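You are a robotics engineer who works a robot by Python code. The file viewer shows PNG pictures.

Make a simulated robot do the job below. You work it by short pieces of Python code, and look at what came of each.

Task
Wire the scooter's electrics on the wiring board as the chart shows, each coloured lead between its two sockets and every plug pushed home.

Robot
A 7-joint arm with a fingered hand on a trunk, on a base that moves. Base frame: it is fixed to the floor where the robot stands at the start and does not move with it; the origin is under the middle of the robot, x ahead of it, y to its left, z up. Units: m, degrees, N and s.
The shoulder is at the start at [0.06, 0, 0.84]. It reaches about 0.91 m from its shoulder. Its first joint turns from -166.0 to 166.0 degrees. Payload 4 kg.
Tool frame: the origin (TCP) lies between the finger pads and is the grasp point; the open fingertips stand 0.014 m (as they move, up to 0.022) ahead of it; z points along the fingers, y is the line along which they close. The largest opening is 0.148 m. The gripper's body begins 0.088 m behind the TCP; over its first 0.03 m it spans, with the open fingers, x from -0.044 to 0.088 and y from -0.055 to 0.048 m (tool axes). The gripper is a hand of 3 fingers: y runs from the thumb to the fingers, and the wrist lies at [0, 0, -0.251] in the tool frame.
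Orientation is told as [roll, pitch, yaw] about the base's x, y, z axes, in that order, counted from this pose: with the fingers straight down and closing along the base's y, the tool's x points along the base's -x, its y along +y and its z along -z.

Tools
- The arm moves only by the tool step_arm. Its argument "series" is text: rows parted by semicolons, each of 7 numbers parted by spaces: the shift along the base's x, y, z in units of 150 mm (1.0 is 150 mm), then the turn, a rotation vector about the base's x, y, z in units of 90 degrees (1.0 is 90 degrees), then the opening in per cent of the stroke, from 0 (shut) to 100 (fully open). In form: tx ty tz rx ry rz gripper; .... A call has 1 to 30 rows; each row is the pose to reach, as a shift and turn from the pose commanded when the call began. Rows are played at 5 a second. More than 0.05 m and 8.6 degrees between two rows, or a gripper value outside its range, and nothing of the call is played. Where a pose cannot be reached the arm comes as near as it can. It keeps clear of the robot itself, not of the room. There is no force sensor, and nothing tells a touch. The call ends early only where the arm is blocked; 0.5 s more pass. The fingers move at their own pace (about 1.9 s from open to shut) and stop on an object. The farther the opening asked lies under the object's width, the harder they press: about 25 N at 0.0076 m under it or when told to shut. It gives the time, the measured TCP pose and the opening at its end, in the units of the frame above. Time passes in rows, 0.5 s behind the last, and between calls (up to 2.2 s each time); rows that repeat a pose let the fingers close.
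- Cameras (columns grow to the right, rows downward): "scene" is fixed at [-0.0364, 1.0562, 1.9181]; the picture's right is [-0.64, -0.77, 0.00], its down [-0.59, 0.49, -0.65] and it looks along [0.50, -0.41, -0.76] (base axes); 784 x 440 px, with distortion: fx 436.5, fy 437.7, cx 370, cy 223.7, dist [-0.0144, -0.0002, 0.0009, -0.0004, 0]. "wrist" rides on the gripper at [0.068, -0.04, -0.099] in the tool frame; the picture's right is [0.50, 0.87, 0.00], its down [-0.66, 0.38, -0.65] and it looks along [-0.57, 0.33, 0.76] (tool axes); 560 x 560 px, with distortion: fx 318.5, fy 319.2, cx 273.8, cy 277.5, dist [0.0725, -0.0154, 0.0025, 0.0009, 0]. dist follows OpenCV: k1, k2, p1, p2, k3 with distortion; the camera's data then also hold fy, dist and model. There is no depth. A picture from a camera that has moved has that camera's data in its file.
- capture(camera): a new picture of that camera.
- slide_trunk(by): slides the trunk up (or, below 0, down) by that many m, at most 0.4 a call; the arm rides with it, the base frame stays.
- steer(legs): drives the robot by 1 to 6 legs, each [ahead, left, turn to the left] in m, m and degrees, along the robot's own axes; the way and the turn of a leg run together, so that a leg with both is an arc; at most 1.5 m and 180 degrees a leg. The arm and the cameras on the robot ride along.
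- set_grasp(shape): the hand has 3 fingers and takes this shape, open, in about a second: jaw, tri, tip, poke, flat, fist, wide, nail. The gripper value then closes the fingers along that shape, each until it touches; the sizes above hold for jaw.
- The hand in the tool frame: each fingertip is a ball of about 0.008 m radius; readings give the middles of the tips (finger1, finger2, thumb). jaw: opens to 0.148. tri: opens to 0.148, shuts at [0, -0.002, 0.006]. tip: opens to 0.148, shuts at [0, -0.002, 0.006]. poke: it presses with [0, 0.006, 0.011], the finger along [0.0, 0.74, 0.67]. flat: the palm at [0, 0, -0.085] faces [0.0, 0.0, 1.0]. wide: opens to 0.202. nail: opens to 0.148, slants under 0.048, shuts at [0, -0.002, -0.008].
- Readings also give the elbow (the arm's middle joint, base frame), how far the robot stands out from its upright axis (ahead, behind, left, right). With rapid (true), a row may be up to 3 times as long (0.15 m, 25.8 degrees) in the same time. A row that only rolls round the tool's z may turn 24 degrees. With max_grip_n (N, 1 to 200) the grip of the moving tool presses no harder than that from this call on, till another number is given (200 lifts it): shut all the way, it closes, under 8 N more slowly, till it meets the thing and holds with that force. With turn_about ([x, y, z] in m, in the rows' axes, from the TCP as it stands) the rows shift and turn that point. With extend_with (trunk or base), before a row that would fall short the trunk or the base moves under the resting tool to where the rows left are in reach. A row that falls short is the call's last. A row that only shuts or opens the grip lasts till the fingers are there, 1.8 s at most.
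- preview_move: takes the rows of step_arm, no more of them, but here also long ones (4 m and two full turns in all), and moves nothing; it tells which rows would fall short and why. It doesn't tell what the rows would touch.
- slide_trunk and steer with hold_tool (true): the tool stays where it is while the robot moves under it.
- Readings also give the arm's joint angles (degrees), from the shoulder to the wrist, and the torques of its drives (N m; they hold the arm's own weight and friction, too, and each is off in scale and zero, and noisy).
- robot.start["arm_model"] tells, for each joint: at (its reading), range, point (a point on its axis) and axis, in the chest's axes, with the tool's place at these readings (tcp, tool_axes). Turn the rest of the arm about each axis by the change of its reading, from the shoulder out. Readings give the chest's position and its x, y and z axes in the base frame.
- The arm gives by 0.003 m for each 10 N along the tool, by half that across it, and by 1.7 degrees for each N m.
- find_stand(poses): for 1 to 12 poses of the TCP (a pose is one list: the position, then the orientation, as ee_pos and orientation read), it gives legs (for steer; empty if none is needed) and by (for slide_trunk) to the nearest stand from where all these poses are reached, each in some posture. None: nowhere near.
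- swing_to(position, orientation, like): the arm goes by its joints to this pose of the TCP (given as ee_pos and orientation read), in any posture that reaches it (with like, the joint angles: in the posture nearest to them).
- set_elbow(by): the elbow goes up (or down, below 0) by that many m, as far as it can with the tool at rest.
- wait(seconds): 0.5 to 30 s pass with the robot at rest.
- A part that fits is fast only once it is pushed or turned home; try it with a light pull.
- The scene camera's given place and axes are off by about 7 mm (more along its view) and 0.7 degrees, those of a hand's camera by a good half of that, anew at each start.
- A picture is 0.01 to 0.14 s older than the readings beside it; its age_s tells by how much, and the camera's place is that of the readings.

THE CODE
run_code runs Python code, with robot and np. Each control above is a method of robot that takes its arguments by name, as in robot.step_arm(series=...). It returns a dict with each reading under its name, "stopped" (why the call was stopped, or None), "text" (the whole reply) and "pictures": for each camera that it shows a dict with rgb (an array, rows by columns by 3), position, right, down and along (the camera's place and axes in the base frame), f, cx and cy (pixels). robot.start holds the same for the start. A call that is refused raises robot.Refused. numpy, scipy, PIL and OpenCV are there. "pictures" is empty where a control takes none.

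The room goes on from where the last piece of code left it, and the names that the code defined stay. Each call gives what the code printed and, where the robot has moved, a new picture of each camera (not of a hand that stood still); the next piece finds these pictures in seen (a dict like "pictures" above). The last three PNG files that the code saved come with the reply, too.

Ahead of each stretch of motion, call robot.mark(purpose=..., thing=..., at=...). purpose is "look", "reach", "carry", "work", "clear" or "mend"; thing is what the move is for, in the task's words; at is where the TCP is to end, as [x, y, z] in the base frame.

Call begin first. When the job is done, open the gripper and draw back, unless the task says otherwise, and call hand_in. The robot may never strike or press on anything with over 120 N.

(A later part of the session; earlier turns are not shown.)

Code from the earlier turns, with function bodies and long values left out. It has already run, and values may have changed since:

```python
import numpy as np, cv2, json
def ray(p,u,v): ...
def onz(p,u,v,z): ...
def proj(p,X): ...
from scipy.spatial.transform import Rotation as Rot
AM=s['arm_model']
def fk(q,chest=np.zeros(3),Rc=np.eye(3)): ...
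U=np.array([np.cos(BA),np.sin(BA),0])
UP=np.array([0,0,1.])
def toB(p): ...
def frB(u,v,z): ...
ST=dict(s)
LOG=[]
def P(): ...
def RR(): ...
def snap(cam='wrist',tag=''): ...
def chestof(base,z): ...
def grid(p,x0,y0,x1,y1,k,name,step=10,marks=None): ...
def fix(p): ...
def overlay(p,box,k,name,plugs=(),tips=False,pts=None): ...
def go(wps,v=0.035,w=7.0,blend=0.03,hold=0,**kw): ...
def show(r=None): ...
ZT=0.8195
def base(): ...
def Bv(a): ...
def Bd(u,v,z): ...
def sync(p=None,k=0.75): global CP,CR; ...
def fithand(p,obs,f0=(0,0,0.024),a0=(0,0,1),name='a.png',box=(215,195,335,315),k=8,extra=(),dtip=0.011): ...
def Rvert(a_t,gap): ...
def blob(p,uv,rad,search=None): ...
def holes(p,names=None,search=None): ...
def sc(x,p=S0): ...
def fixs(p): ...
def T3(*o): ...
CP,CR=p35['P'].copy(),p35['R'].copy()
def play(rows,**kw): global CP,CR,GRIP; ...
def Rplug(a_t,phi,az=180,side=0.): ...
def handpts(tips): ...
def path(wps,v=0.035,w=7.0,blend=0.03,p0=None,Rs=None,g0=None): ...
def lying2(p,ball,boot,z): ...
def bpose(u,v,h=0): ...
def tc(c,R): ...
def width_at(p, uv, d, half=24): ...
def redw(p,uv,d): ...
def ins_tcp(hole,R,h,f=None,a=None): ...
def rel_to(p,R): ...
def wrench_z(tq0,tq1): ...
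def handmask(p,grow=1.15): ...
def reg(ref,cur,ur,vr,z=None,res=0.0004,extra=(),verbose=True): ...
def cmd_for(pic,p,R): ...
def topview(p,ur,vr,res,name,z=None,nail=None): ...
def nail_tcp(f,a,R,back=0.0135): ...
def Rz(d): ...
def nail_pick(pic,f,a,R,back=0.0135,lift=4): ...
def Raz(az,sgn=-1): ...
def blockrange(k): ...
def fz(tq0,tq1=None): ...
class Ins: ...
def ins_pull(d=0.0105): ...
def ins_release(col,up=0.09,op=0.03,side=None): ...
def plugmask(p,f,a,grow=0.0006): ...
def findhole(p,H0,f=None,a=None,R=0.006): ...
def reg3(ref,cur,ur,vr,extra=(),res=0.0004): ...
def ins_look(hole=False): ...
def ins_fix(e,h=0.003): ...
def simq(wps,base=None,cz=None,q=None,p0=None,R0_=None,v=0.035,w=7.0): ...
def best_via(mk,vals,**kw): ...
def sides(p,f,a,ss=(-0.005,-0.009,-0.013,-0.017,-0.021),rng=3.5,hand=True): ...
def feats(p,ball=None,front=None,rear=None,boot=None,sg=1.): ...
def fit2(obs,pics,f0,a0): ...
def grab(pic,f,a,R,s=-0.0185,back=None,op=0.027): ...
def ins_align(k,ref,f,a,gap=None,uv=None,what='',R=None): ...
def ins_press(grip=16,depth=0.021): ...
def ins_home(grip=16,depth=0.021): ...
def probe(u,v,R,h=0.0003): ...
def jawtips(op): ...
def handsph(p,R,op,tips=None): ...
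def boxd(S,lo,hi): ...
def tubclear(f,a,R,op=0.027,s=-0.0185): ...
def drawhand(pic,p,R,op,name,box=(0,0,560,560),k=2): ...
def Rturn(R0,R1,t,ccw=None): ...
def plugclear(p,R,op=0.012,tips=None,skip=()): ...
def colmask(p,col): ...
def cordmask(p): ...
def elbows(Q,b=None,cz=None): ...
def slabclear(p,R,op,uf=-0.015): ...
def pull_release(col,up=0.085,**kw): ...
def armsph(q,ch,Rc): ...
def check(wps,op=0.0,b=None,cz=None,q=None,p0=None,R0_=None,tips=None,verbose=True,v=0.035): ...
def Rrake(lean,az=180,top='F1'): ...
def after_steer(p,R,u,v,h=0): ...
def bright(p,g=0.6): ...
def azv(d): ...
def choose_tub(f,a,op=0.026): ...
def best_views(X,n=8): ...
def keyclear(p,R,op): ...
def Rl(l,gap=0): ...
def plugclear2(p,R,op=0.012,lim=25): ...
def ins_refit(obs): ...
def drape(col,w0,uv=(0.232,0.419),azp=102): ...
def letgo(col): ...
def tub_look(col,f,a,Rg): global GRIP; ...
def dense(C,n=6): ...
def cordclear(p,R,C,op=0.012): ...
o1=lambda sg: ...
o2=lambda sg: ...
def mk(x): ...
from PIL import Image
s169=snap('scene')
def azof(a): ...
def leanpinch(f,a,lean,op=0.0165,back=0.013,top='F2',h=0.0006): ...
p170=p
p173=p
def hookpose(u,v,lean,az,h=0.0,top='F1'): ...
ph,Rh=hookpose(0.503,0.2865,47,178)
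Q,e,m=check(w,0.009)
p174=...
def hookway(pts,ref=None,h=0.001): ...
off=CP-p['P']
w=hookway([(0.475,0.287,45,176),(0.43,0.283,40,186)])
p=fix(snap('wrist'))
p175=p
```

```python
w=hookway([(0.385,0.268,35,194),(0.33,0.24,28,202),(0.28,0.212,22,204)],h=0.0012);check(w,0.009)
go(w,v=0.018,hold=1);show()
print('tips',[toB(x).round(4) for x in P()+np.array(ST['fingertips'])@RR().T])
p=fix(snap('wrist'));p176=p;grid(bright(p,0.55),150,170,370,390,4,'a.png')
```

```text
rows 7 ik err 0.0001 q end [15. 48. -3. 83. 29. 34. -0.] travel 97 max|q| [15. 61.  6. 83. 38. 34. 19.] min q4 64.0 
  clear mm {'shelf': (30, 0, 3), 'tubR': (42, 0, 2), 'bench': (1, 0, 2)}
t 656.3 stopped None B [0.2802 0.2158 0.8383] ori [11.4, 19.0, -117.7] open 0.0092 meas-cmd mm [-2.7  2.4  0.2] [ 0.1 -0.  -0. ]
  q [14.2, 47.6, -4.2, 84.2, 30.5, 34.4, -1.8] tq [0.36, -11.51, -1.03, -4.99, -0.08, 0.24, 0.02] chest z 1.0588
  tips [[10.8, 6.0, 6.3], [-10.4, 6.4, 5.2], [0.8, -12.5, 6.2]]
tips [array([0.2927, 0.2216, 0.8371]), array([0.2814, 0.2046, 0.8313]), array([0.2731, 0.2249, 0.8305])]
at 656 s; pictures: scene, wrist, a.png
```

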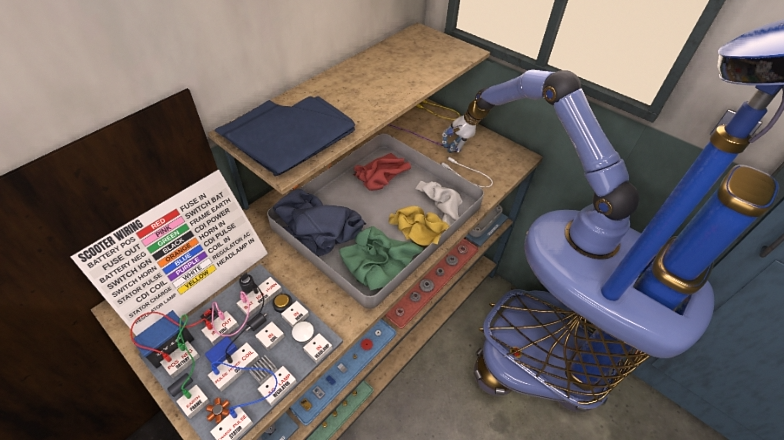

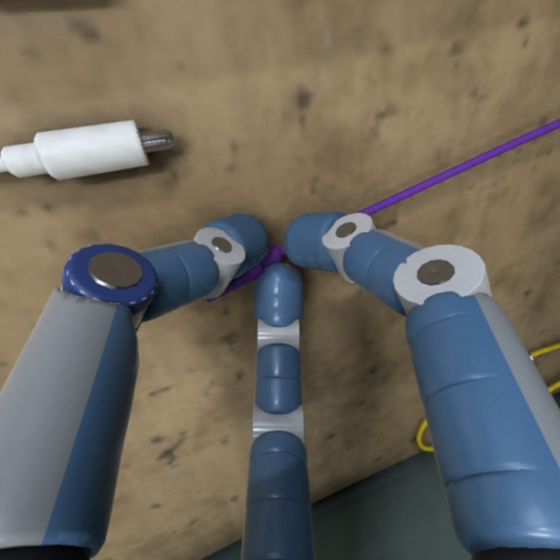

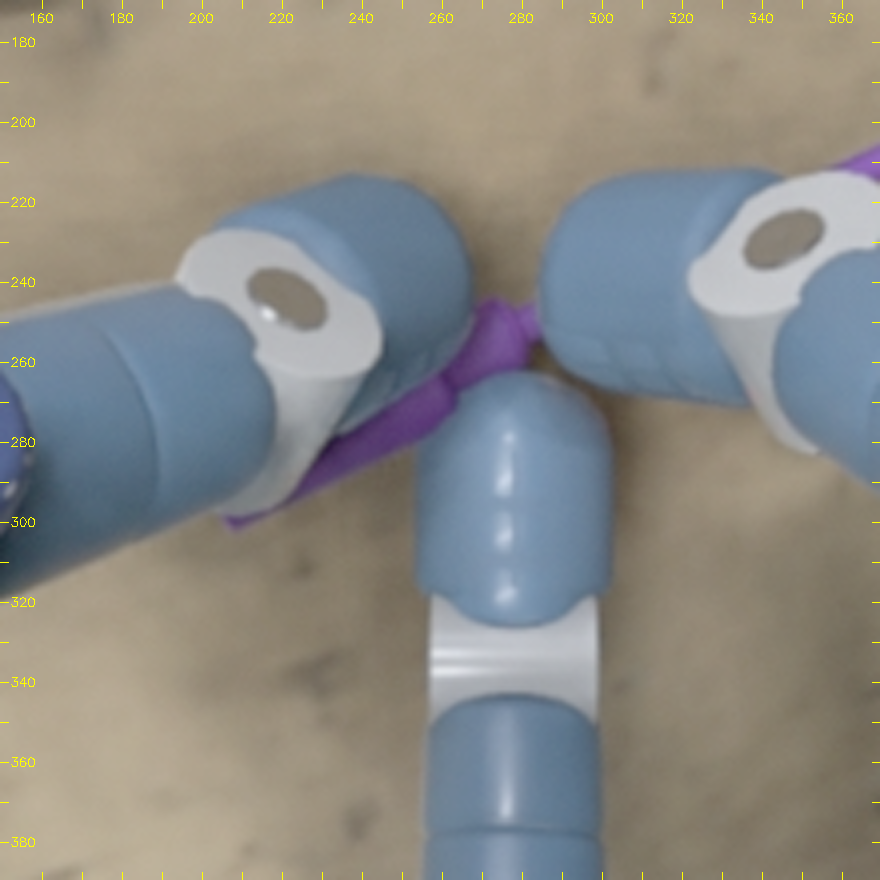

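```python
print(len(LOG),LOG[-1].keys())
for q in [(370,211),(450,173),(558,122)]: print(toB(onz(p,*q,ZT+0.003)).round(4))
s176=fixs(snap('scene'));Image.fromarray(bright(s176,0.7)['rgb'][95:175,370:490]).resize((1200,800),Image.BICUBIC).save('b.png')
```

```text
576 dict_keys(['stopped', 'taken'])
[0.3315 0.2188 0.8225]
[0.3717 0.2264 0.8225]
[0.4271 0.2369 0.8225]
at 656 s; pictures: b.png
```

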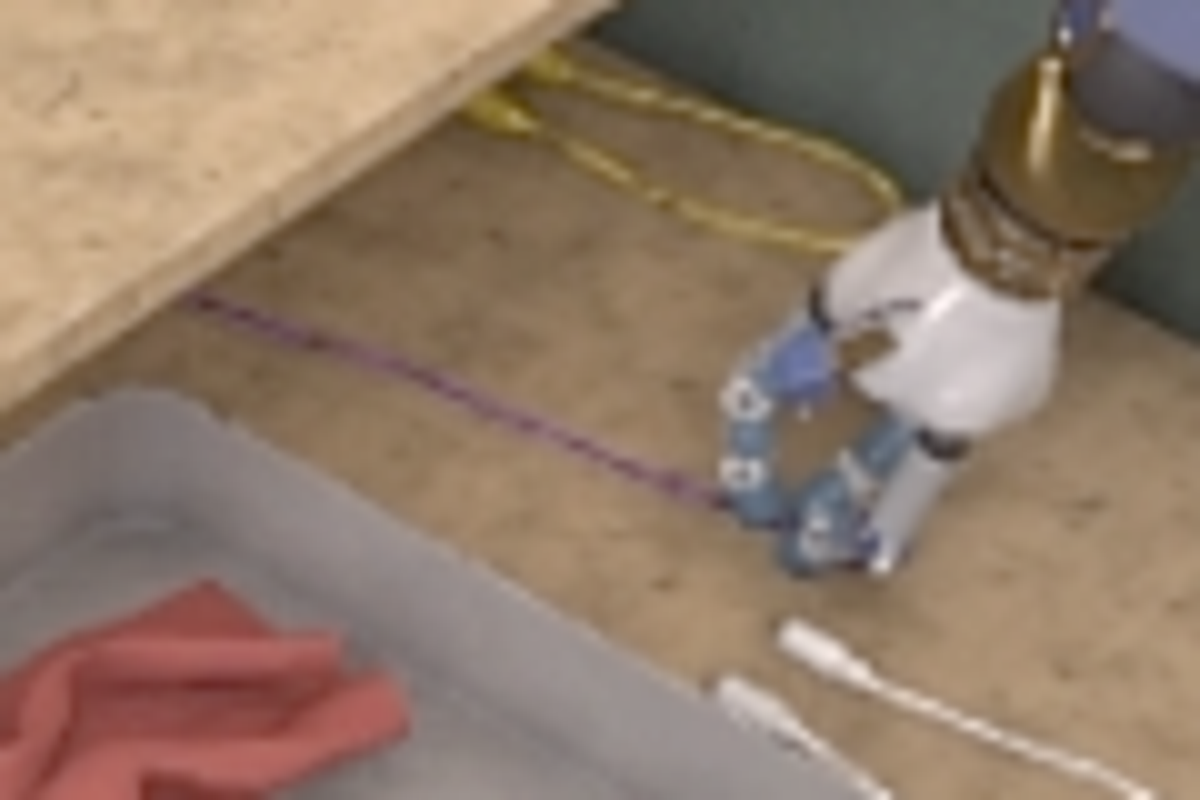

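```python
def linkframes(q):
    R=np.eye(3);t=np.zeros(3);out=[]
    for i in range(7):
        p_=R@np.array(AM['point'][i])+t; a=R@np.array(AM['axis'][i]); a/=np.linalg.norm(a)
        Q=Rot.from_rotvec(a*np.radians(q[i]-AM['at'][i])).as_matrix()
        R=Q@R;t=Q@(t-p_)+p_;out.append((p_,a,R))
    return out
def gfeat(q,i):
    L=linkframes(q);a=L[i][1];c=np.cross(UP,a)   # torque = c . sum(R_j w_j)
    return np.r_[np.concatenate([c@L[j][2] for j in range(i,7)]),1]
D=[(l['joint angles'],l['joint torques']) for l in LOG if 'joint torques' in l]
Qs=np.array([d[0] for d in D]);Ts=np.array([d[1] for d in D]);print(len(D))
GW=[]
for i in range(7):
    X=np.array([gfeat(q,i) for q in Qs]);w_=np.ones(len(X))
    for it in range(30):
        c=np.linalg.solve((X*w_[:,None]).T@X+1e-3*np.eye(X.shape[1]),(X*w_[:,None]).T@Ts[:,i]);r=Ts[:,i]-X@c;sg=1.48*np.median(np.abs(r));w_=1/(1+(r/(2*sg))**2)
    GW.append((c,sg));print(i,round(sg,3))
def force(l=None):
    l=ST if l is None else l;q=l['joint angles'];r=np.array([l['joint torques'][i]-gfeat(q,i)@GW[i][0] for i in range(7)]);sg=np.array([g[1] for g in GW])
    ch,Rc=chestof(l['robot x, y, heading'],l['chest position'][2]);x,Rx,pts,axs=fk(np.array(q),ch,Rc)
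    J=np.array([np.cross(axs[i],x-pts[i]) for i in range(7)]);F=np.linalg.lstsq(-J/sg[:,None],r/sg,rcond=None)[0]
    return Bv(F).round(1),r.round(2)
for l in [l for l in LOG if 'joint torques' in l][-14:]: print(l['time_s'],toB(l['ee_pos']).round(3),*force(l))
```

```text
280
0 0.23
1 0.346
2 0.211
3 0.314
4 0.045
5 0.131
6 0.027
624.2 [0.277 1.13  0.88 ] [-6.5  0.2  0.7] [-0.07 -0.67  0.22 -1.21  0.05 -1.56 -0.  ]
625.0 [0.277 1.13  0.88 ] [-0.5 -0.1 -0.1] [-0.32 -0.44  0.11  0.26 -0.01 -0.17 -0.  ]
626.5 [0.255 1.131 0.978] [ 0.3 -0.2  0.1] [-0.04  0.11  0.28  0.07  0.04  0.08  0.03]
627.7 [0.246 1.109 1.008] [ 0.5  0.  -0.3] [-0.31 -0.07 -0.36 -0.15 -0.02  0.13  0.05]
630.2 [-0.02   1.088  1.062] [-0.9 -0.2  1.1] [-0.2   0.36  0.07  0.27  0.04 -0.1   0.02]
635.3 [0.088 0.245 1.061] [ 0.1  0.1 -0.1] [-0.17 -0.21  0.18 -0.06 -0.07 -0.07  0.06]
638.2 [0.364 0.272 0.868] [ 0.3 -0.1 -0.6] [ 0.28 -0.37  0.33  0.1   0.03 -0.02  0.02]
640.1 [0.385 0.278 0.84 ] [0.4 1.4 2.9] [ 1.01  1.9  -0.98  2.01 -0.26  0.01 -0.04]
641.0 [0.385 0.278 0.837] [-0.6 -0.1  0.2] [-0.29 -0.06  0.01 -0.11  0.   -0.12 -0.  ]
643.0 [0.351 0.268 0.858] [-0.2 -0.2  0.3] [-0.29  0.31 -0.04 -0.28 -0.01  0.1   0.02]
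647.9 [0.489 0.287 0.861] [ 0.   0.  -0.3] [ 0.25 -0.45  0.24  0.09  0.05 -0.07 -0.03]
651.2 [0.505 0.284 0.839] [ 0.1  0.1 -0.1] [ 0.    0.05 -0.2  -0.28 -0.04 -0.01  0.  ]
653.4 [0.429 0.282 0.839] [0.9 0.  0.1] [-0.19  0.42 -0.38 -0.   -0.04  0.26  0.03]
656.3 [0.28  0.216 0.838] [2.2 0.3 1.6] [-0.03  1.45 -0.8   1.26 -0.29  0.46  0.03]
at 656 s; pictures: none, as the robot has not moved
```

```python
w=hookway([(0.24,0.200,19,197)],h=0.0012)
go(w,v=0.008,hold=1);show();print(*force())
print('tips',[toB(x).round(4) for x in P()+np.array(ST['fingertips'])@RR().T])
p=fix(snap('wrist'));p177=p;grid(bright(p,0.55),150,170,370,390,4,'a.png')
```

```text
t 658.6 stopped None B [0.2428 0.2004 0.8406] ori [9.9, 16.6, -125.1] open 0.0091 meas-cmd mm [-0.2 -0.6  2.6] [ 0.1 -0.2  0.1]
  q [12.2, 43.1, -7.7, 92.5, 30.4, 31.5, 3.4] tq [0.94, -9.88, -2.17, -2.26, -0.29, 1.12, 0.02] chest z 1.0588
  tips [[14.5, 9.0, 7.5], [-11.4, 5.8, 6.2], [0.3, -12.6, 6.4]]
[6.6 0.1 1.4] [ 0.55  2.32 -1.45  3.69 -0.46  1.35  0.03]
tips [array([0.2608, 0.2053, 0.8391]), array([0.2417, 0.1888, 0.8324]), array([0.2362, 0.2099, 0.8326])]
at 659 s; pictures: scene, wrist, a.png
```

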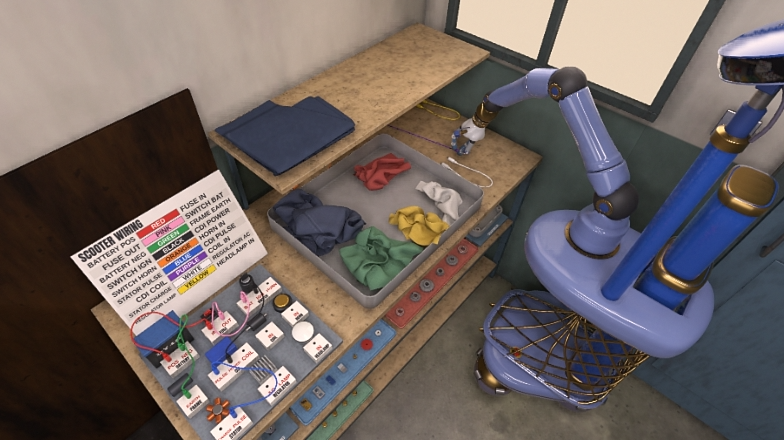

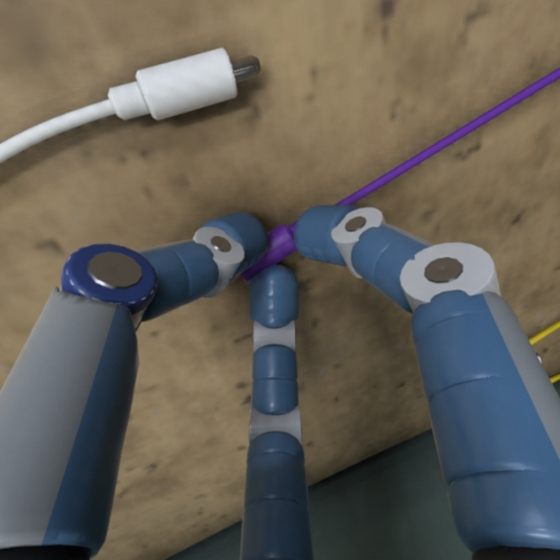

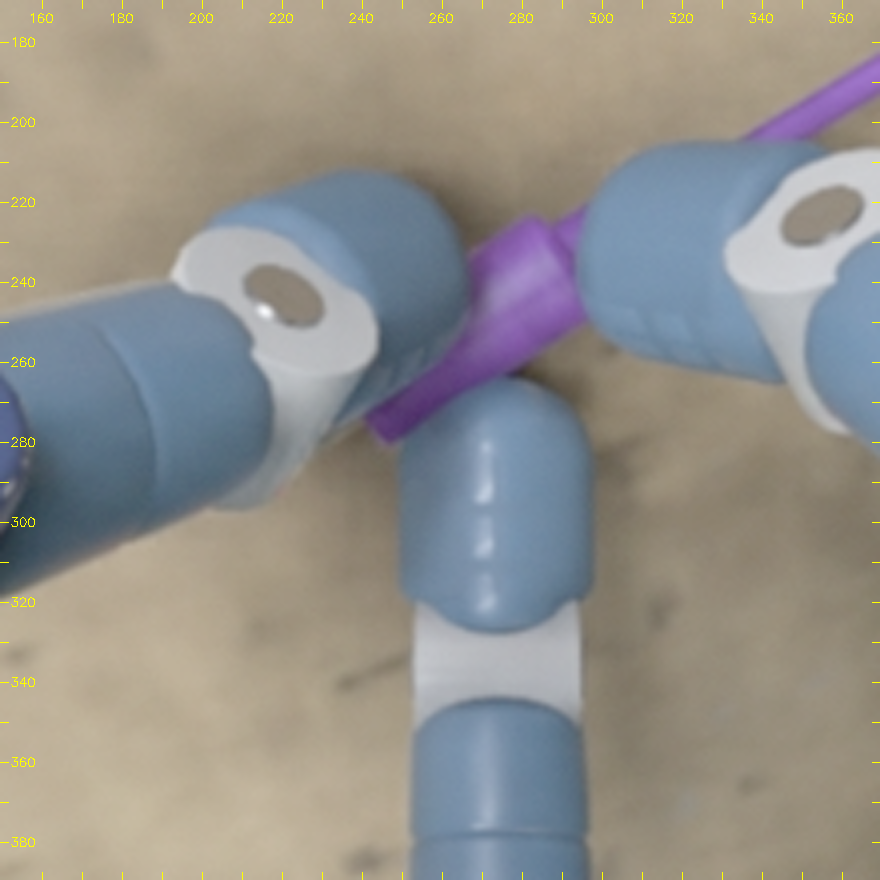

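```python
cdir=Bd(0.98,0.19,0)
robot.mark(purpose='mend',thing='purple lead (ease the snagged cord, take the plug with the nails)',at=list(map(float,frB(0.24,0.2,0.892))))
go([(CP+0.010*cdir,None,None)],v=0.006);print(*force())
Rn=Raz(191,+1)
w=[(CP+0.016*UP+0.002*cdir,None,None),(frB(0.235,0.2,0.875),Rturn(CR,Rn,(0.8,0.3)),None),(frB(0.232,0.2,0.892),Rn,None)]
check(w,0.009)
go(w,v=0.02,w=8,blend=0.008,hold=1);show()
p=fix(snap('wrist'));p178=p
c=proj(p,frB(0.603,0.27,ZT))[0];print(c)
```

```text
[ 1.7 -0.   3.1] [ 0.21  1.98 -0.23  2.3  -0.21  0.38 -0.01]
rows 24 ik err 0.0002 q end [  21.   47.   13.   72.  -11.   62. -106.] travel 242 max|q| [ 21.  47.  13.  90.  30.  62. 106.] min q4 72.0 
  clear mm {'shelf': (31, 22, 3), 'bench': (11, 0, 2)}
t 664.7 stopped None B [0.2322 0.1994 0.8936] ori [0.2, 0.2, 17.4] open 0.0089 meas-cmd mm [ 0.2 -0.6  1.6] [ 0.1  0.3 -0. ]
  q [21.9, 47.1, 14.1, 72.1, -11.5, 62.4, -105.8] tq [0.48, -13.5, 1.7, -6.58, 0.06, 0.14, 0.0] chest z 1.0588
  tips [[10.5, 6.3, 5.1], [-11.7, 7.0, 6.3], [-0.9, -13.0, 5.8]]
[112.3368 448.2362]
at 665 s; pictures: scene, wrist
```

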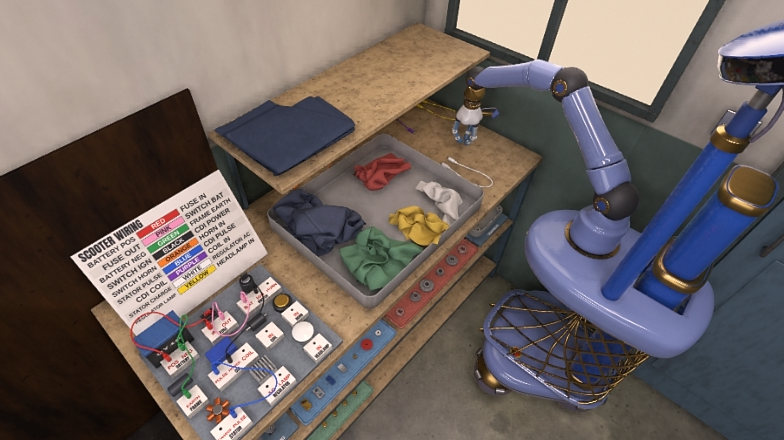

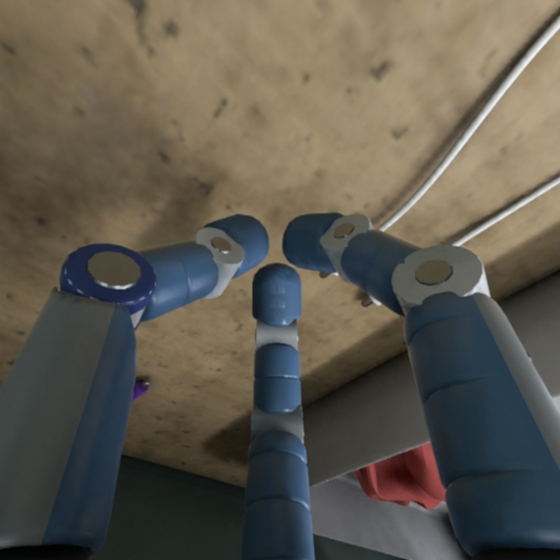

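```python
s178=fixs(snap('scene'));s=s178
grid(bright(s,0.7),380,0,500,70,9,'a.png')
grid(bright(s,0.6),470,240,640,380,6,'b.png')
topview(bright(s,0.7),(0.0,0.62),(-0.03,0.40),0.0006,'c.png')
```

```text
at 665 s; pictures: a.png, b.png, c.png
```

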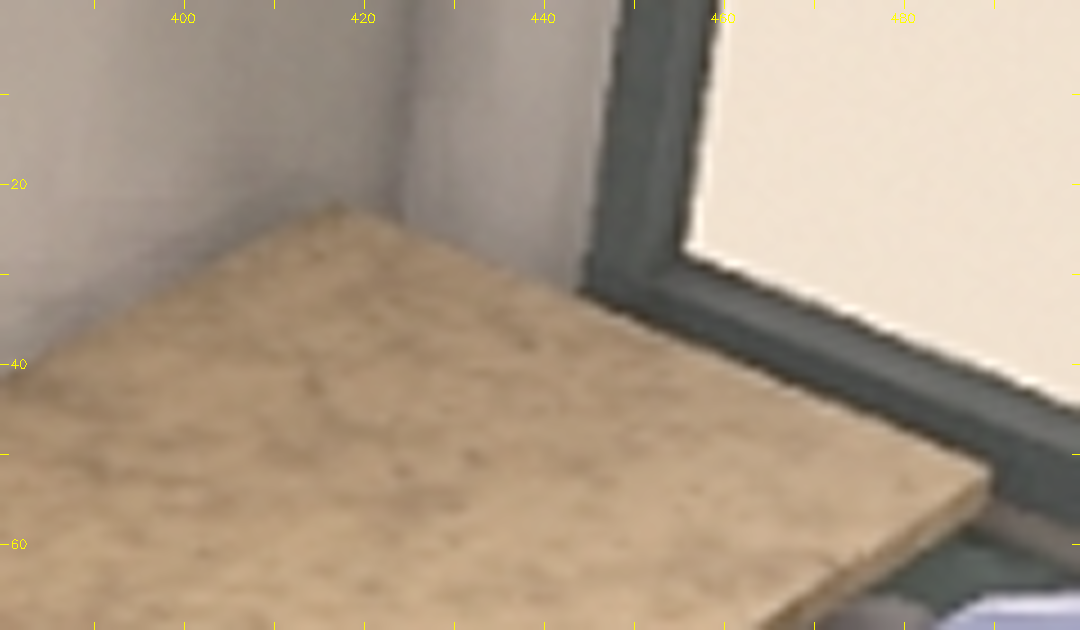

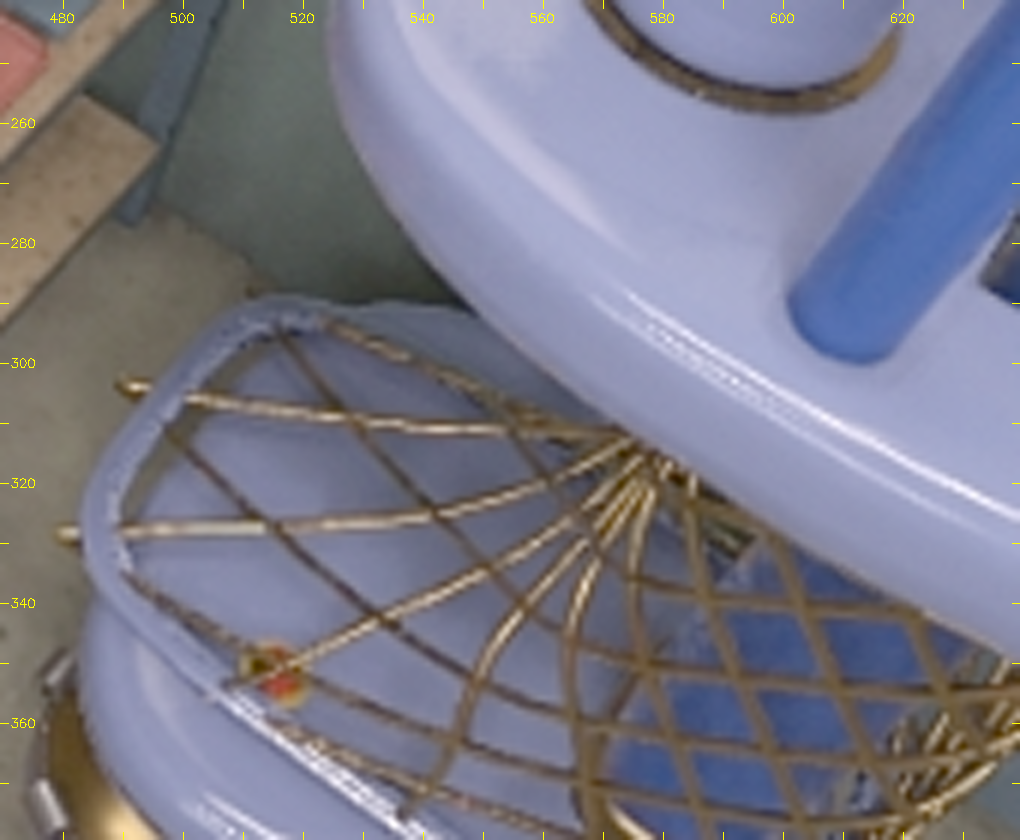

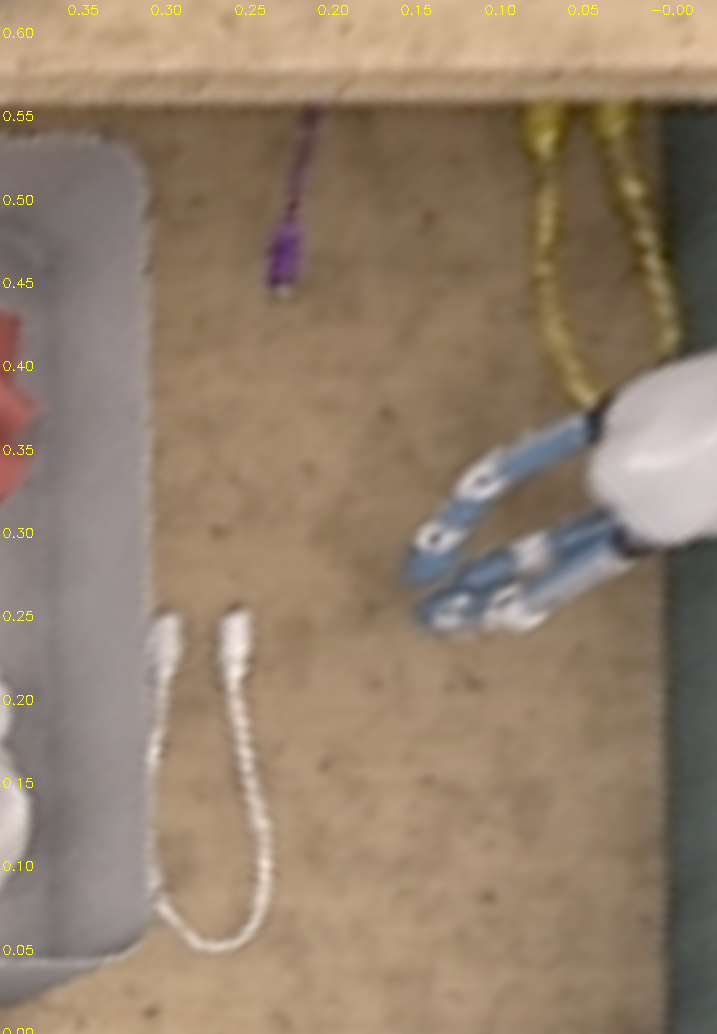

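```python
s=fixs(s169);grid(bright(s,0.6),470,240,640,380,6,'b.png')
for q in [(500,275.5),(515,289)]: print(toB(onz(s,*q,0)))
def onv(p,x,y,v):
    o,d=ray(p,x,y);ob=toB(o);db=Bv(d);return ob+db*(v-ob[1])/db[1]
def onu(p,x,y,u):
    o,d=ray(p,x,y);ob=toB(o);db=Bv(d);return ob+db*(u-ob[0])/db[0]
for v in (0,-0.02,-0.04): print(v,onv(s,424.3,22,v),onv(s,426,2,v))
print('shelf corner',toB(onz(s,417.5,22,1.12)),toB(onz(s,489.5,51.5,1.12)))
Image.fromarray(np.hstack([bright(p174,0.4)['rgb'][20:220,240:440],bright(p175,0.4)['rgb'][0:200,360:560]])).resize((1200,600),Image.BICUBIC).save('a.png')
Image.fromarray(bright(p170,0.4)['rgb'][0:340,380:560]).resize((540,1020),Image.BICUBIC).save('c.png')
```

```text
[-0.0181 -0.0208  0.    ]
[-0.1198 -0.0035  0.    ]
0 [0.6151 0.     1.1391] [0.6158 0.     1.2151]
-0.02 [ 0.6299 -0.02    1.1278] [ 0.6307 -0.02    1.2048]
-0.04 [ 0.6448 -0.04    1.1164] [ 0.6456 -0.04    1.1945]
shelf corner [ 0.6597 -0.0147  1.12  ] [ 0.3193 -0.0166  1.12  ]
at 665 s; pictures: b.png, a.png, c.png
```

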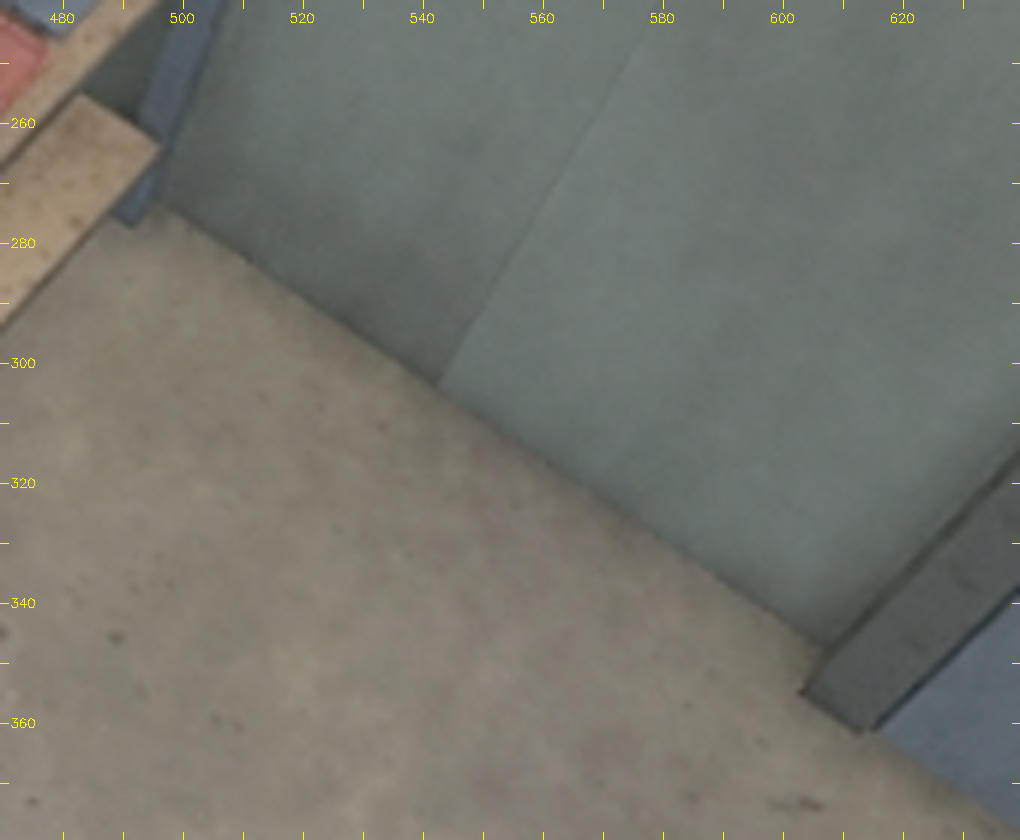

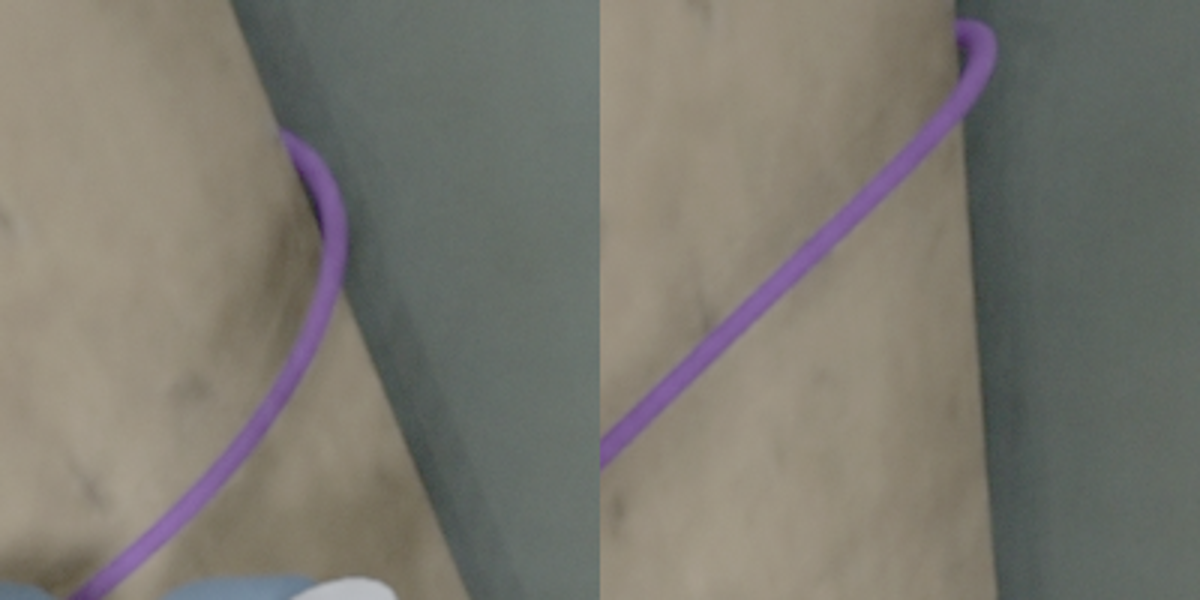

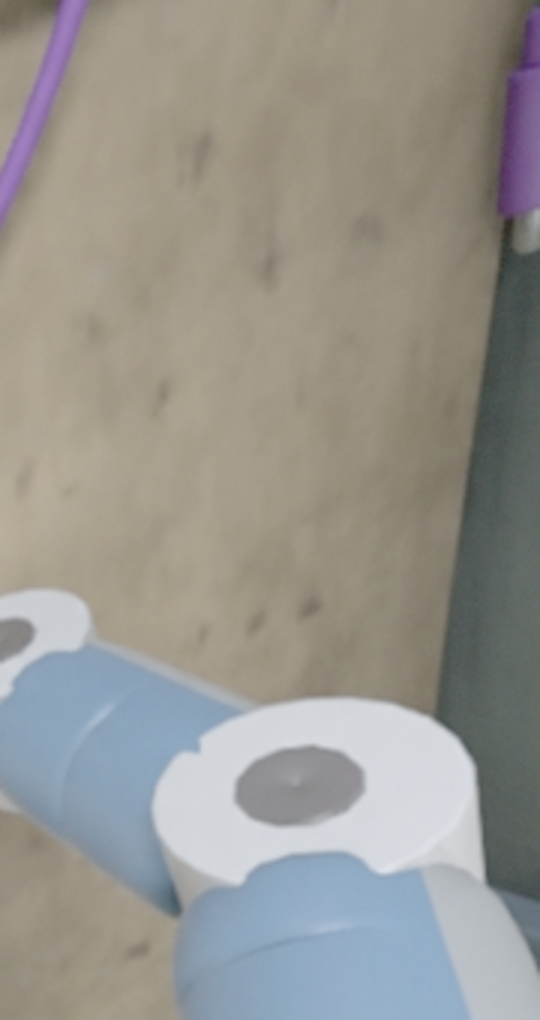

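```python
s=s178
for q in [(496,273),(543,304),(607,348)]: print('wall foot',toB(onz(fixs(s169),*q,0)).round(3))
print('rear face at stop1',toB(onz(p176,255,268,ZT+0.006)).round(4),'stop2',toB(onz(p177,290,236,ZT+0.006)).round(4))
print('plug ball now',toB(onz(p178,147,383,ZT+0.006)).round(4))
grid(bright(s,0.8),440,50,520,150,10,'a.png')
for lean in (42,44,47):
    ph,Rh=hookpose(0.503,0.223,lean,172,top='F2')
    w=[(frB(0.30,0.21,0.872),Rturn(CR,Rh,0.55),None),(frB(0.40,0.225,0.868),Rturn(CR,Rh,0.95),None),(ph+0.024*UP-0.012*U,Rh,None)]
    print(lean,'cam',toB(ph+Rh@np.array([0.068,-0.04,-0.104])).round(3));Q,e,m=check(w+[(ph,Rh,None)],0.009)
```

```text
wall foot [ 0.006 -0.02   0.   ]
wall foot [-0.269 -0.025 -0.   ]
wall foot [-0.605 -0.022  0.   ]
rear face at stop1 [0.2754 0.2088 0.8255] stop2 [0.2557 0.203  0.8255]
plug ball now [0.4455 0.2339 0.8255]
42 cam [0.376 0.24  0.862]
rows 15 ik err 0.0044 q end [  7.  84.  -2.  18.  -0.  36. -57.] travel 284 max|q| [ 22.  84.  14.  83.  12.  62. 106.] min q4 17.0 
  clear mm {'shelf': (1, 11, 3), 'bench': (0, 14, 2)}
44 cam [0.375 0.24  0.857]
rows 15 ik err 0.0002 q end [  7.  83.  -3.  21.   1.  32. -57.] travel 282 max|q| [ 22.  83.  14.  84.  12.  62. 106.] min q4 21.0 
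  clear mm {'shelf': (9, 11, 3), 'bench': (0, 14, 2)}
47 cam [0.374 0.241 0.851]
rows 15 ik err 0.0002 q end [  6.  78.  -4.  33.   3.  22. -58.] travel 273 max|q| [ 22.  78.  14.  86.  12.  62. 106.] min q4 33.0 
  clear mm {'shelf': (21, 12, 3), 'bench': (0, 14, 2)}
at 665 s; pictures: a.png
```

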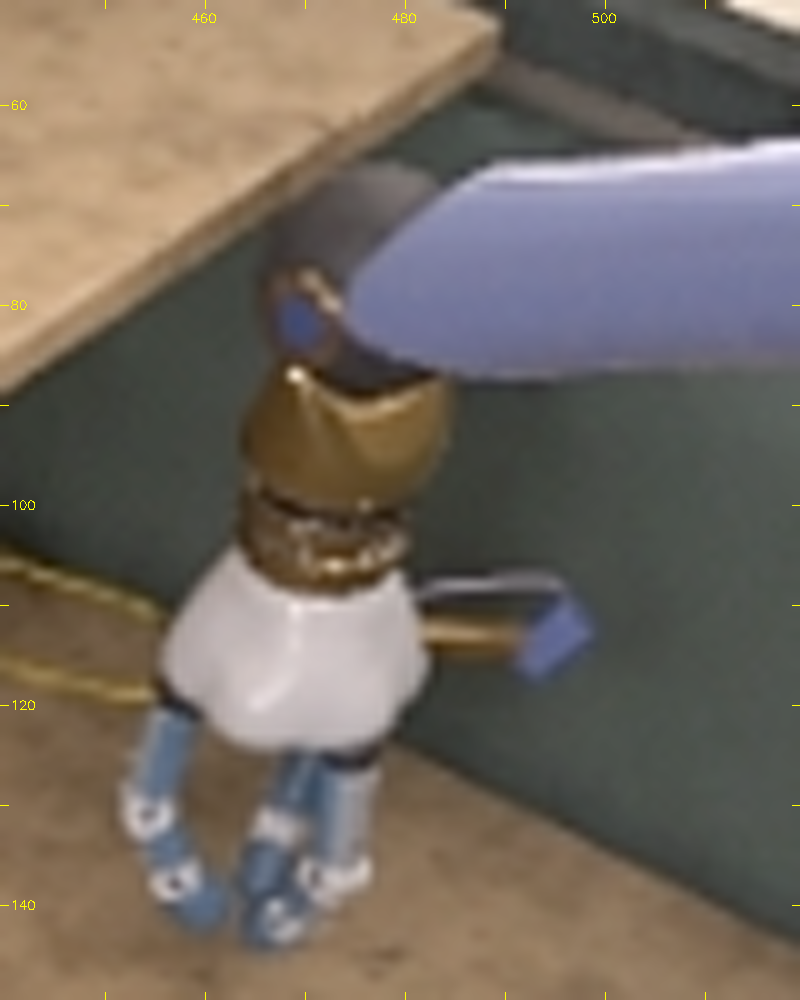

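```python
sync(p178)
ph,Rh=hookpose(0.503,0.223,45,172,top='F2')
w=[(frB(0.30,0.21,0.875),Rturn(CR,Rh,0.6),None),(frB(0.40,0.228,0.866),Rturn(CR,Rh,0.98),None),(ph+0.022*UP-0.012*U,Rh,None)]
Q,e,m=check(w,0.009)
robot.mark(purpose='mend',thing='purple lead (hook its cord behind the plug)',at=list(map(float,ph)))
go(w,v=0.03,hold=1);show()
p=fix(snap('wrist'));p179=p;grid(bright(p,0.55),150,20,400,330,3,'a.png')
```

```text
rows 14 ik err 0.0001 q end [  7.  73.  -4.  39.   2.  23. -58.] travel 264 max|q| [ 22.  73.  14.  87.  12.  62. 106.] min q4 39.0 
  clear mm {'shelf': (12, 12, 3), 'bench': (22, 13, 2)}
t 668.1 stopped None B [0.4916 0.2244 0.8587] ori [26.0, -37.6, -40.6] open 0.0089 meas-cmd mm [ 0.8  1.4 -0.7] [-0.2  0.4 -0.1]
  q [6.7, 72.5, -3.0, 39.6, 0.6, 23.4, -57.1] tq [0.38, -16.39, -0.47, -7.69, 0.01, -1.03, -0.03] chest z 1.0588
  tips [[10.5, 6.3, 5.1], [-9.7, 6.6, 5.4], [-0.9, -13.0, 5.8]]
at 668 s; pictures: scene, wrist, a.png
```

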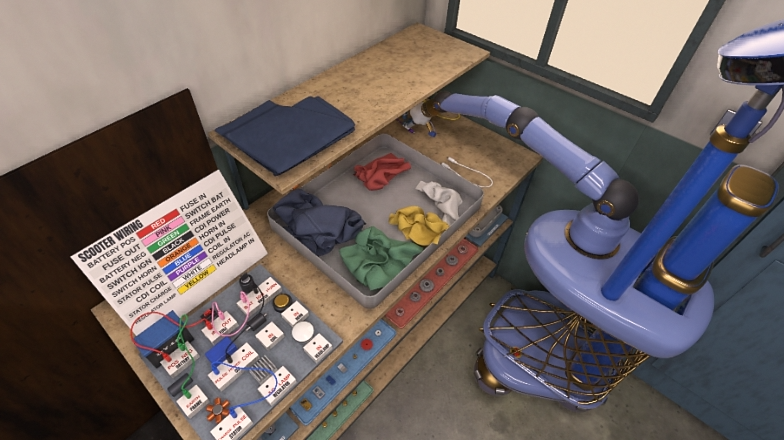

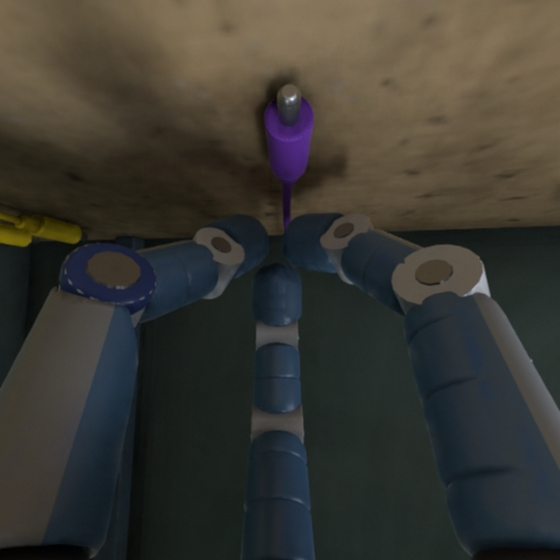

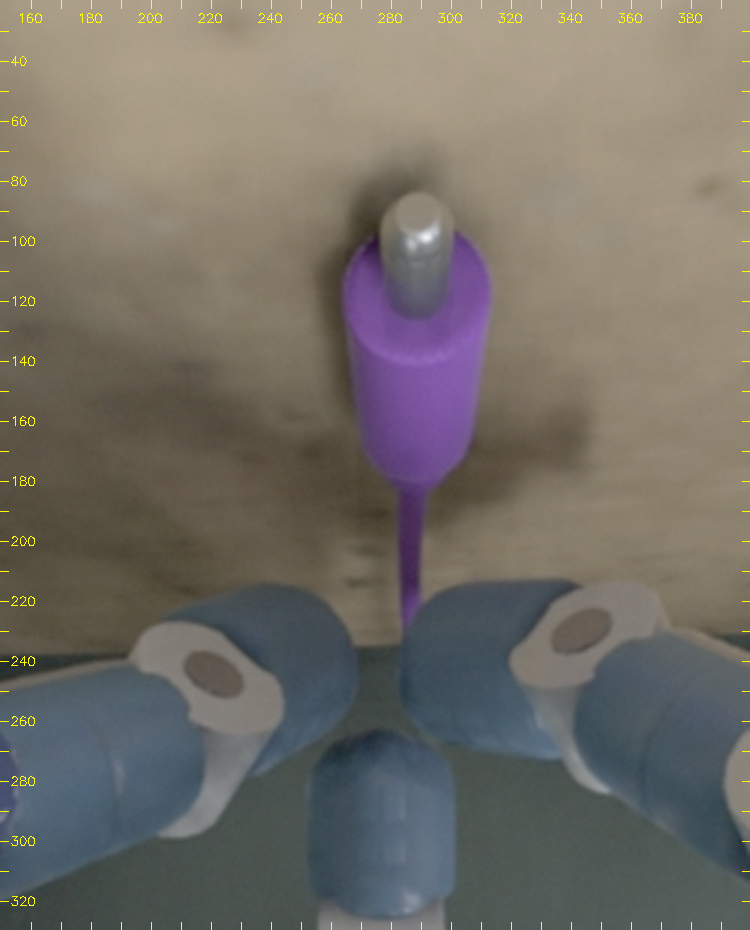

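```python
for q in [(289,116,0.006),(288,164,0.006),(287,188,0.004),(286.5,205,0.003),(287,222,0.002)]: print(toB(onz(p,q[0],q[1],ZT+q[2])).round(4))
c=toB(onz(p,287,183,ZT+0.0045));print(c)
def hookway(pts,h=0.001,top='F1'):
    return [(*hookpose(u,v,l,az,h,top),None) for u,v,l,az in pts]
sync(p);off=CP-p['P'];v0=c[1]-(0.505-c[0])*0.14
w=hookway([(0.505,v0,45,172)],top='F2');w=[(w[0][0]+off+0.012*UP,w[0][1],None),(w[0][0]+off,w[0][1],None)]
go(w,v=0.012,blend=0.003,hold=1);show()
print('want v',v0,'tips',[toB(x).round(4) for x in P()+np.array(ST['fingertips'])@RR().T])
p=fix(snap('wrist'));p180=p;grid(bright(p,0.55),170,150,390,330,4,'a.png')
```

```text
[0.4525 0.2327 0.8255]
[0.4795 0.2299 0.8255]
[0.5066 0.2268 0.8235]
[0.5324 0.224  0.8225]
[0.5688 0.2207 0.8215]
[0.4998 0.2275 0.824 ]
t 669.5 stopped None B [0.5035 0.2264 0.8384] ori [26.7, -37.7, -40.9] open 0.0089 meas-cmd mm [-0.9 -0.2 -0.2] [ 0.1 -0.   0. ]
  q [6.8, 79.7, -2.9, 28.7, 0.6, 26.7, -56.6] tq [0.5, -16.58, -0.18, -7.48, 0.04, -1.15, -0.04] chest z 1.0588
  tips [[10.5, 6.3, 5.1], [-9.7, 6.6, 5.4], [-0.9, -13.0, 5.8]]
want v 0.2267733197653849 tips [array([0.5044, 0.2371, 0.8306]), array([0.5156, 0.2256, 0.8429]), array([0.5019, 0.2148, 0.8302])]
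at 669 s; pictures: scene, wrist, a.png
```

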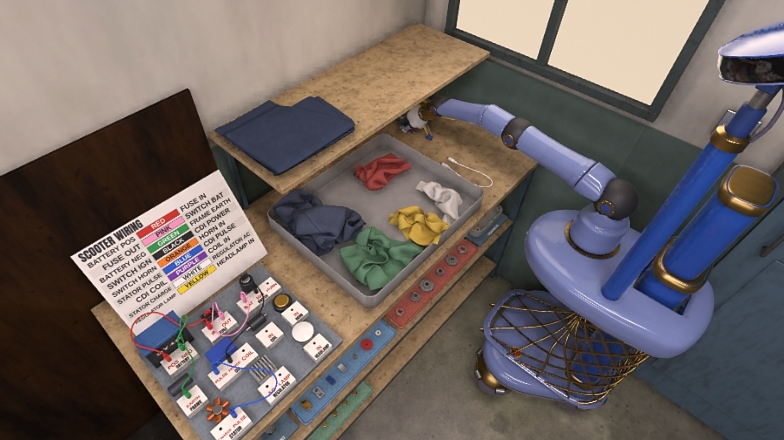

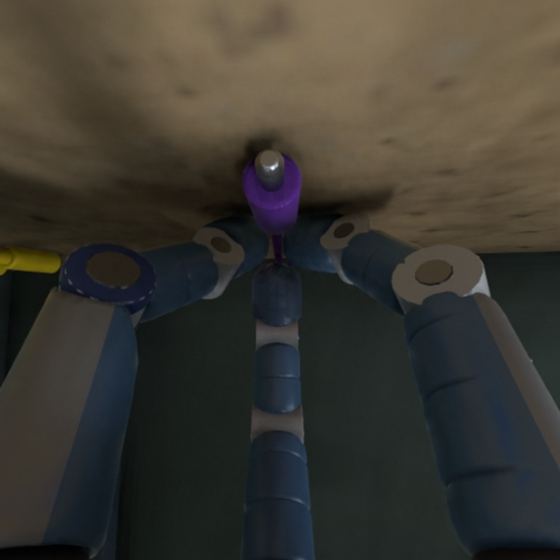

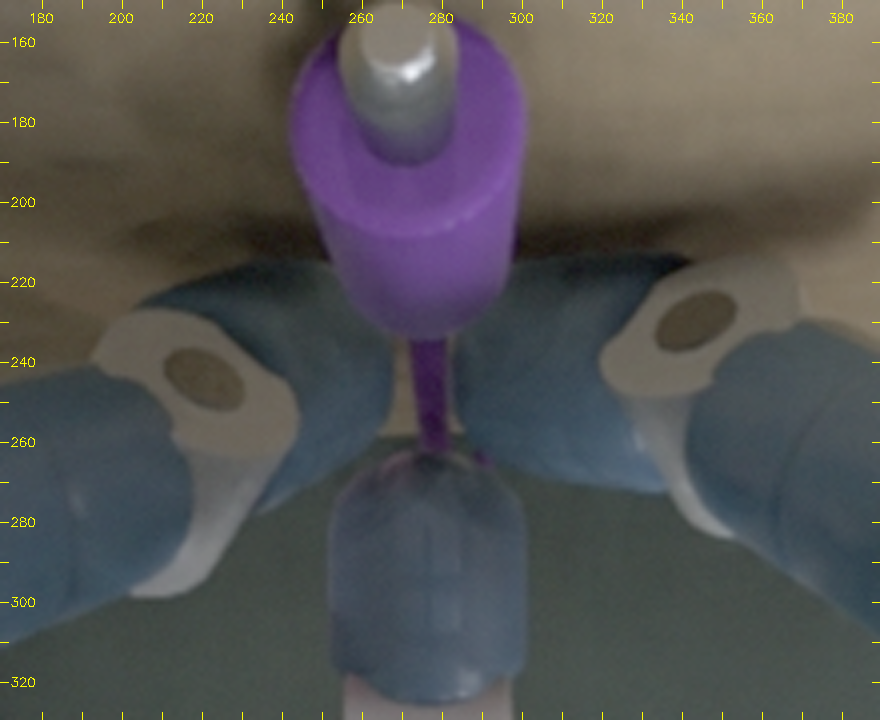

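```python
w=hookway([(0.47,0.2285,43,175),(0.40,0.222,38,183),(0.32,0.213,32,184),(0.292,0.211,30,183)],h=0.0008,top='F2');check(w,0.009)
robot.mark(purpose='carry',thing='purple lead (draw it out from under the shelf)',at=list(map(float,w[-1][0])))
go(w,v=0.016,hold=2);show();print(*force())
print('tips',[toB(x).round(4) for x in P()+np.array(ST['fingertips'])@RR().T])
p=fix(snap('wrist'));p181=p;grid(bright(p,0.55),170,150,390,330,4,'a.png')
```

```text
rows 9 ik err 0.0001 q end [ 23.  46.  13.  93.  -1.  13. -77.] travel 168 max|q| [23. 80. 13. 93.  1. 27. 77.] min q4 29.0 
  clear mm {'shelf': (29, 1, 3), 'bench': (1, 2, 0)}
t 673.3 stopped None B [0.2937 0.2119 0.8386] ori [16.4, -25.6, -24.4] open 0.0079 meas-cmd mm [-0.1  0.8  0.6] [ 0.3 -0.1  0. ]
  q [23.4, 45.4, 12.3, 93.4, 1.8, 12.9, -79.6] tq [0.67, -11.23, 1.6, -4.78, 0.06, 0.03, -0.03] chest z 1.0587
  tips [[10.0, 5.6, 6.0], [-9.7, 6.6, 5.4], [0.2, -13.0, 5.6]]
[ 2.2 -0.2  1.2] [ 0.28  1.37 -0.19  1.03 -0.    0.72 -0.02]
tips [array([0.2912, 0.2216, 0.8305]), array([0.3065, 0.2134, 0.8398]), array([0.2914, 0.2006, 0.8304])]
at 673 s; pictures: scene, wrist, a.png
```

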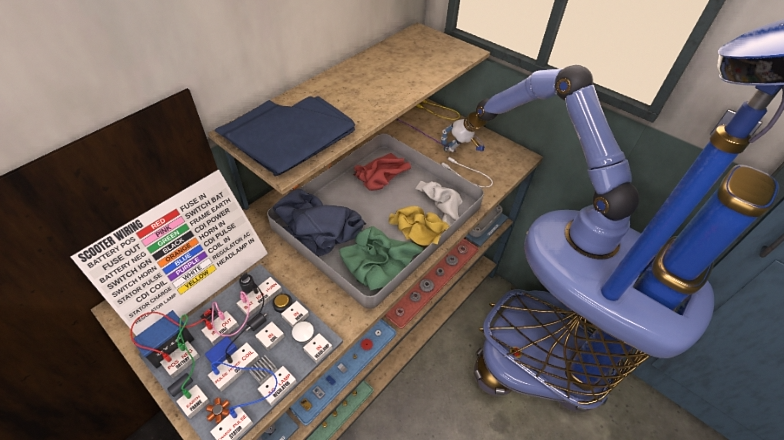

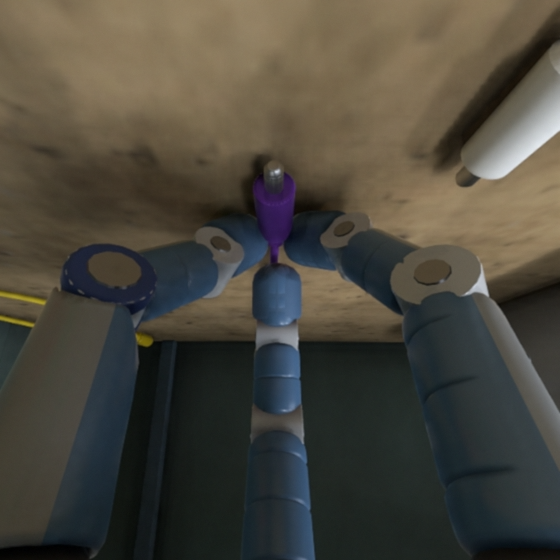

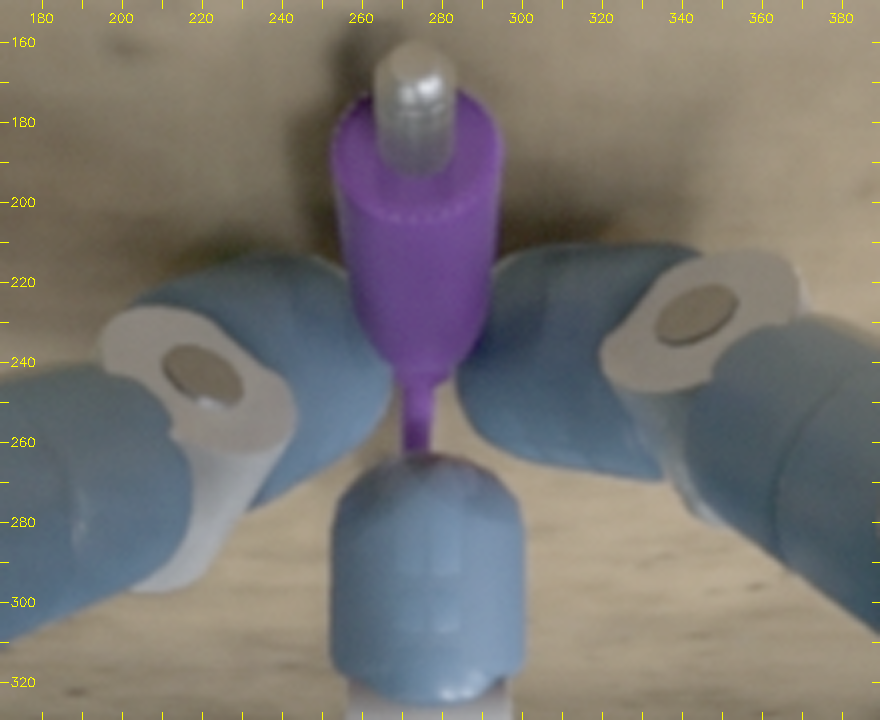

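```python
f1=onz(p,274,186.5,ZT+0.006);print('front before',toB(f1).round(4))
go([(CP+0.011*U+0.001*UP,None,None)],v=0.006,hold=2);show();print(*force())
p=fix(snap('wrist'));p182=p;overlay(bright(p,0.55),(170,100,390,330),4,'a.png',plugs=[(f1,Rz(182)@U)])
```

```text
front before [0.2631 0.2096 0.8255]
t 674.7 stopped None B [0.3016 0.2117 0.839 ] ori [16.4, -25.6, -24.4] open 0.0089 meas-cmd mm [-3.2  0.3 -0. ] [ 0.3 -0.1  0. ]
  q [22.6, 46.6, 11.9, 90.9, 1.7, 14.3, -79.2] tq [0.06, -12.43, 1.9, -6.21, 0.07, -0.73, -0.03] chest z 1.0587
  tips [[9.2, 6.2, 5.5], [-9.7, 6.6, 5.4], [-0.5, -12.0, 4.8]]
[-1.1 -0.2  0.9] [-0.33  0.38  0.14 -0.3   0.   -0.04 -0.02]
at 675 s; pictures: scene, wrist, a.png
```

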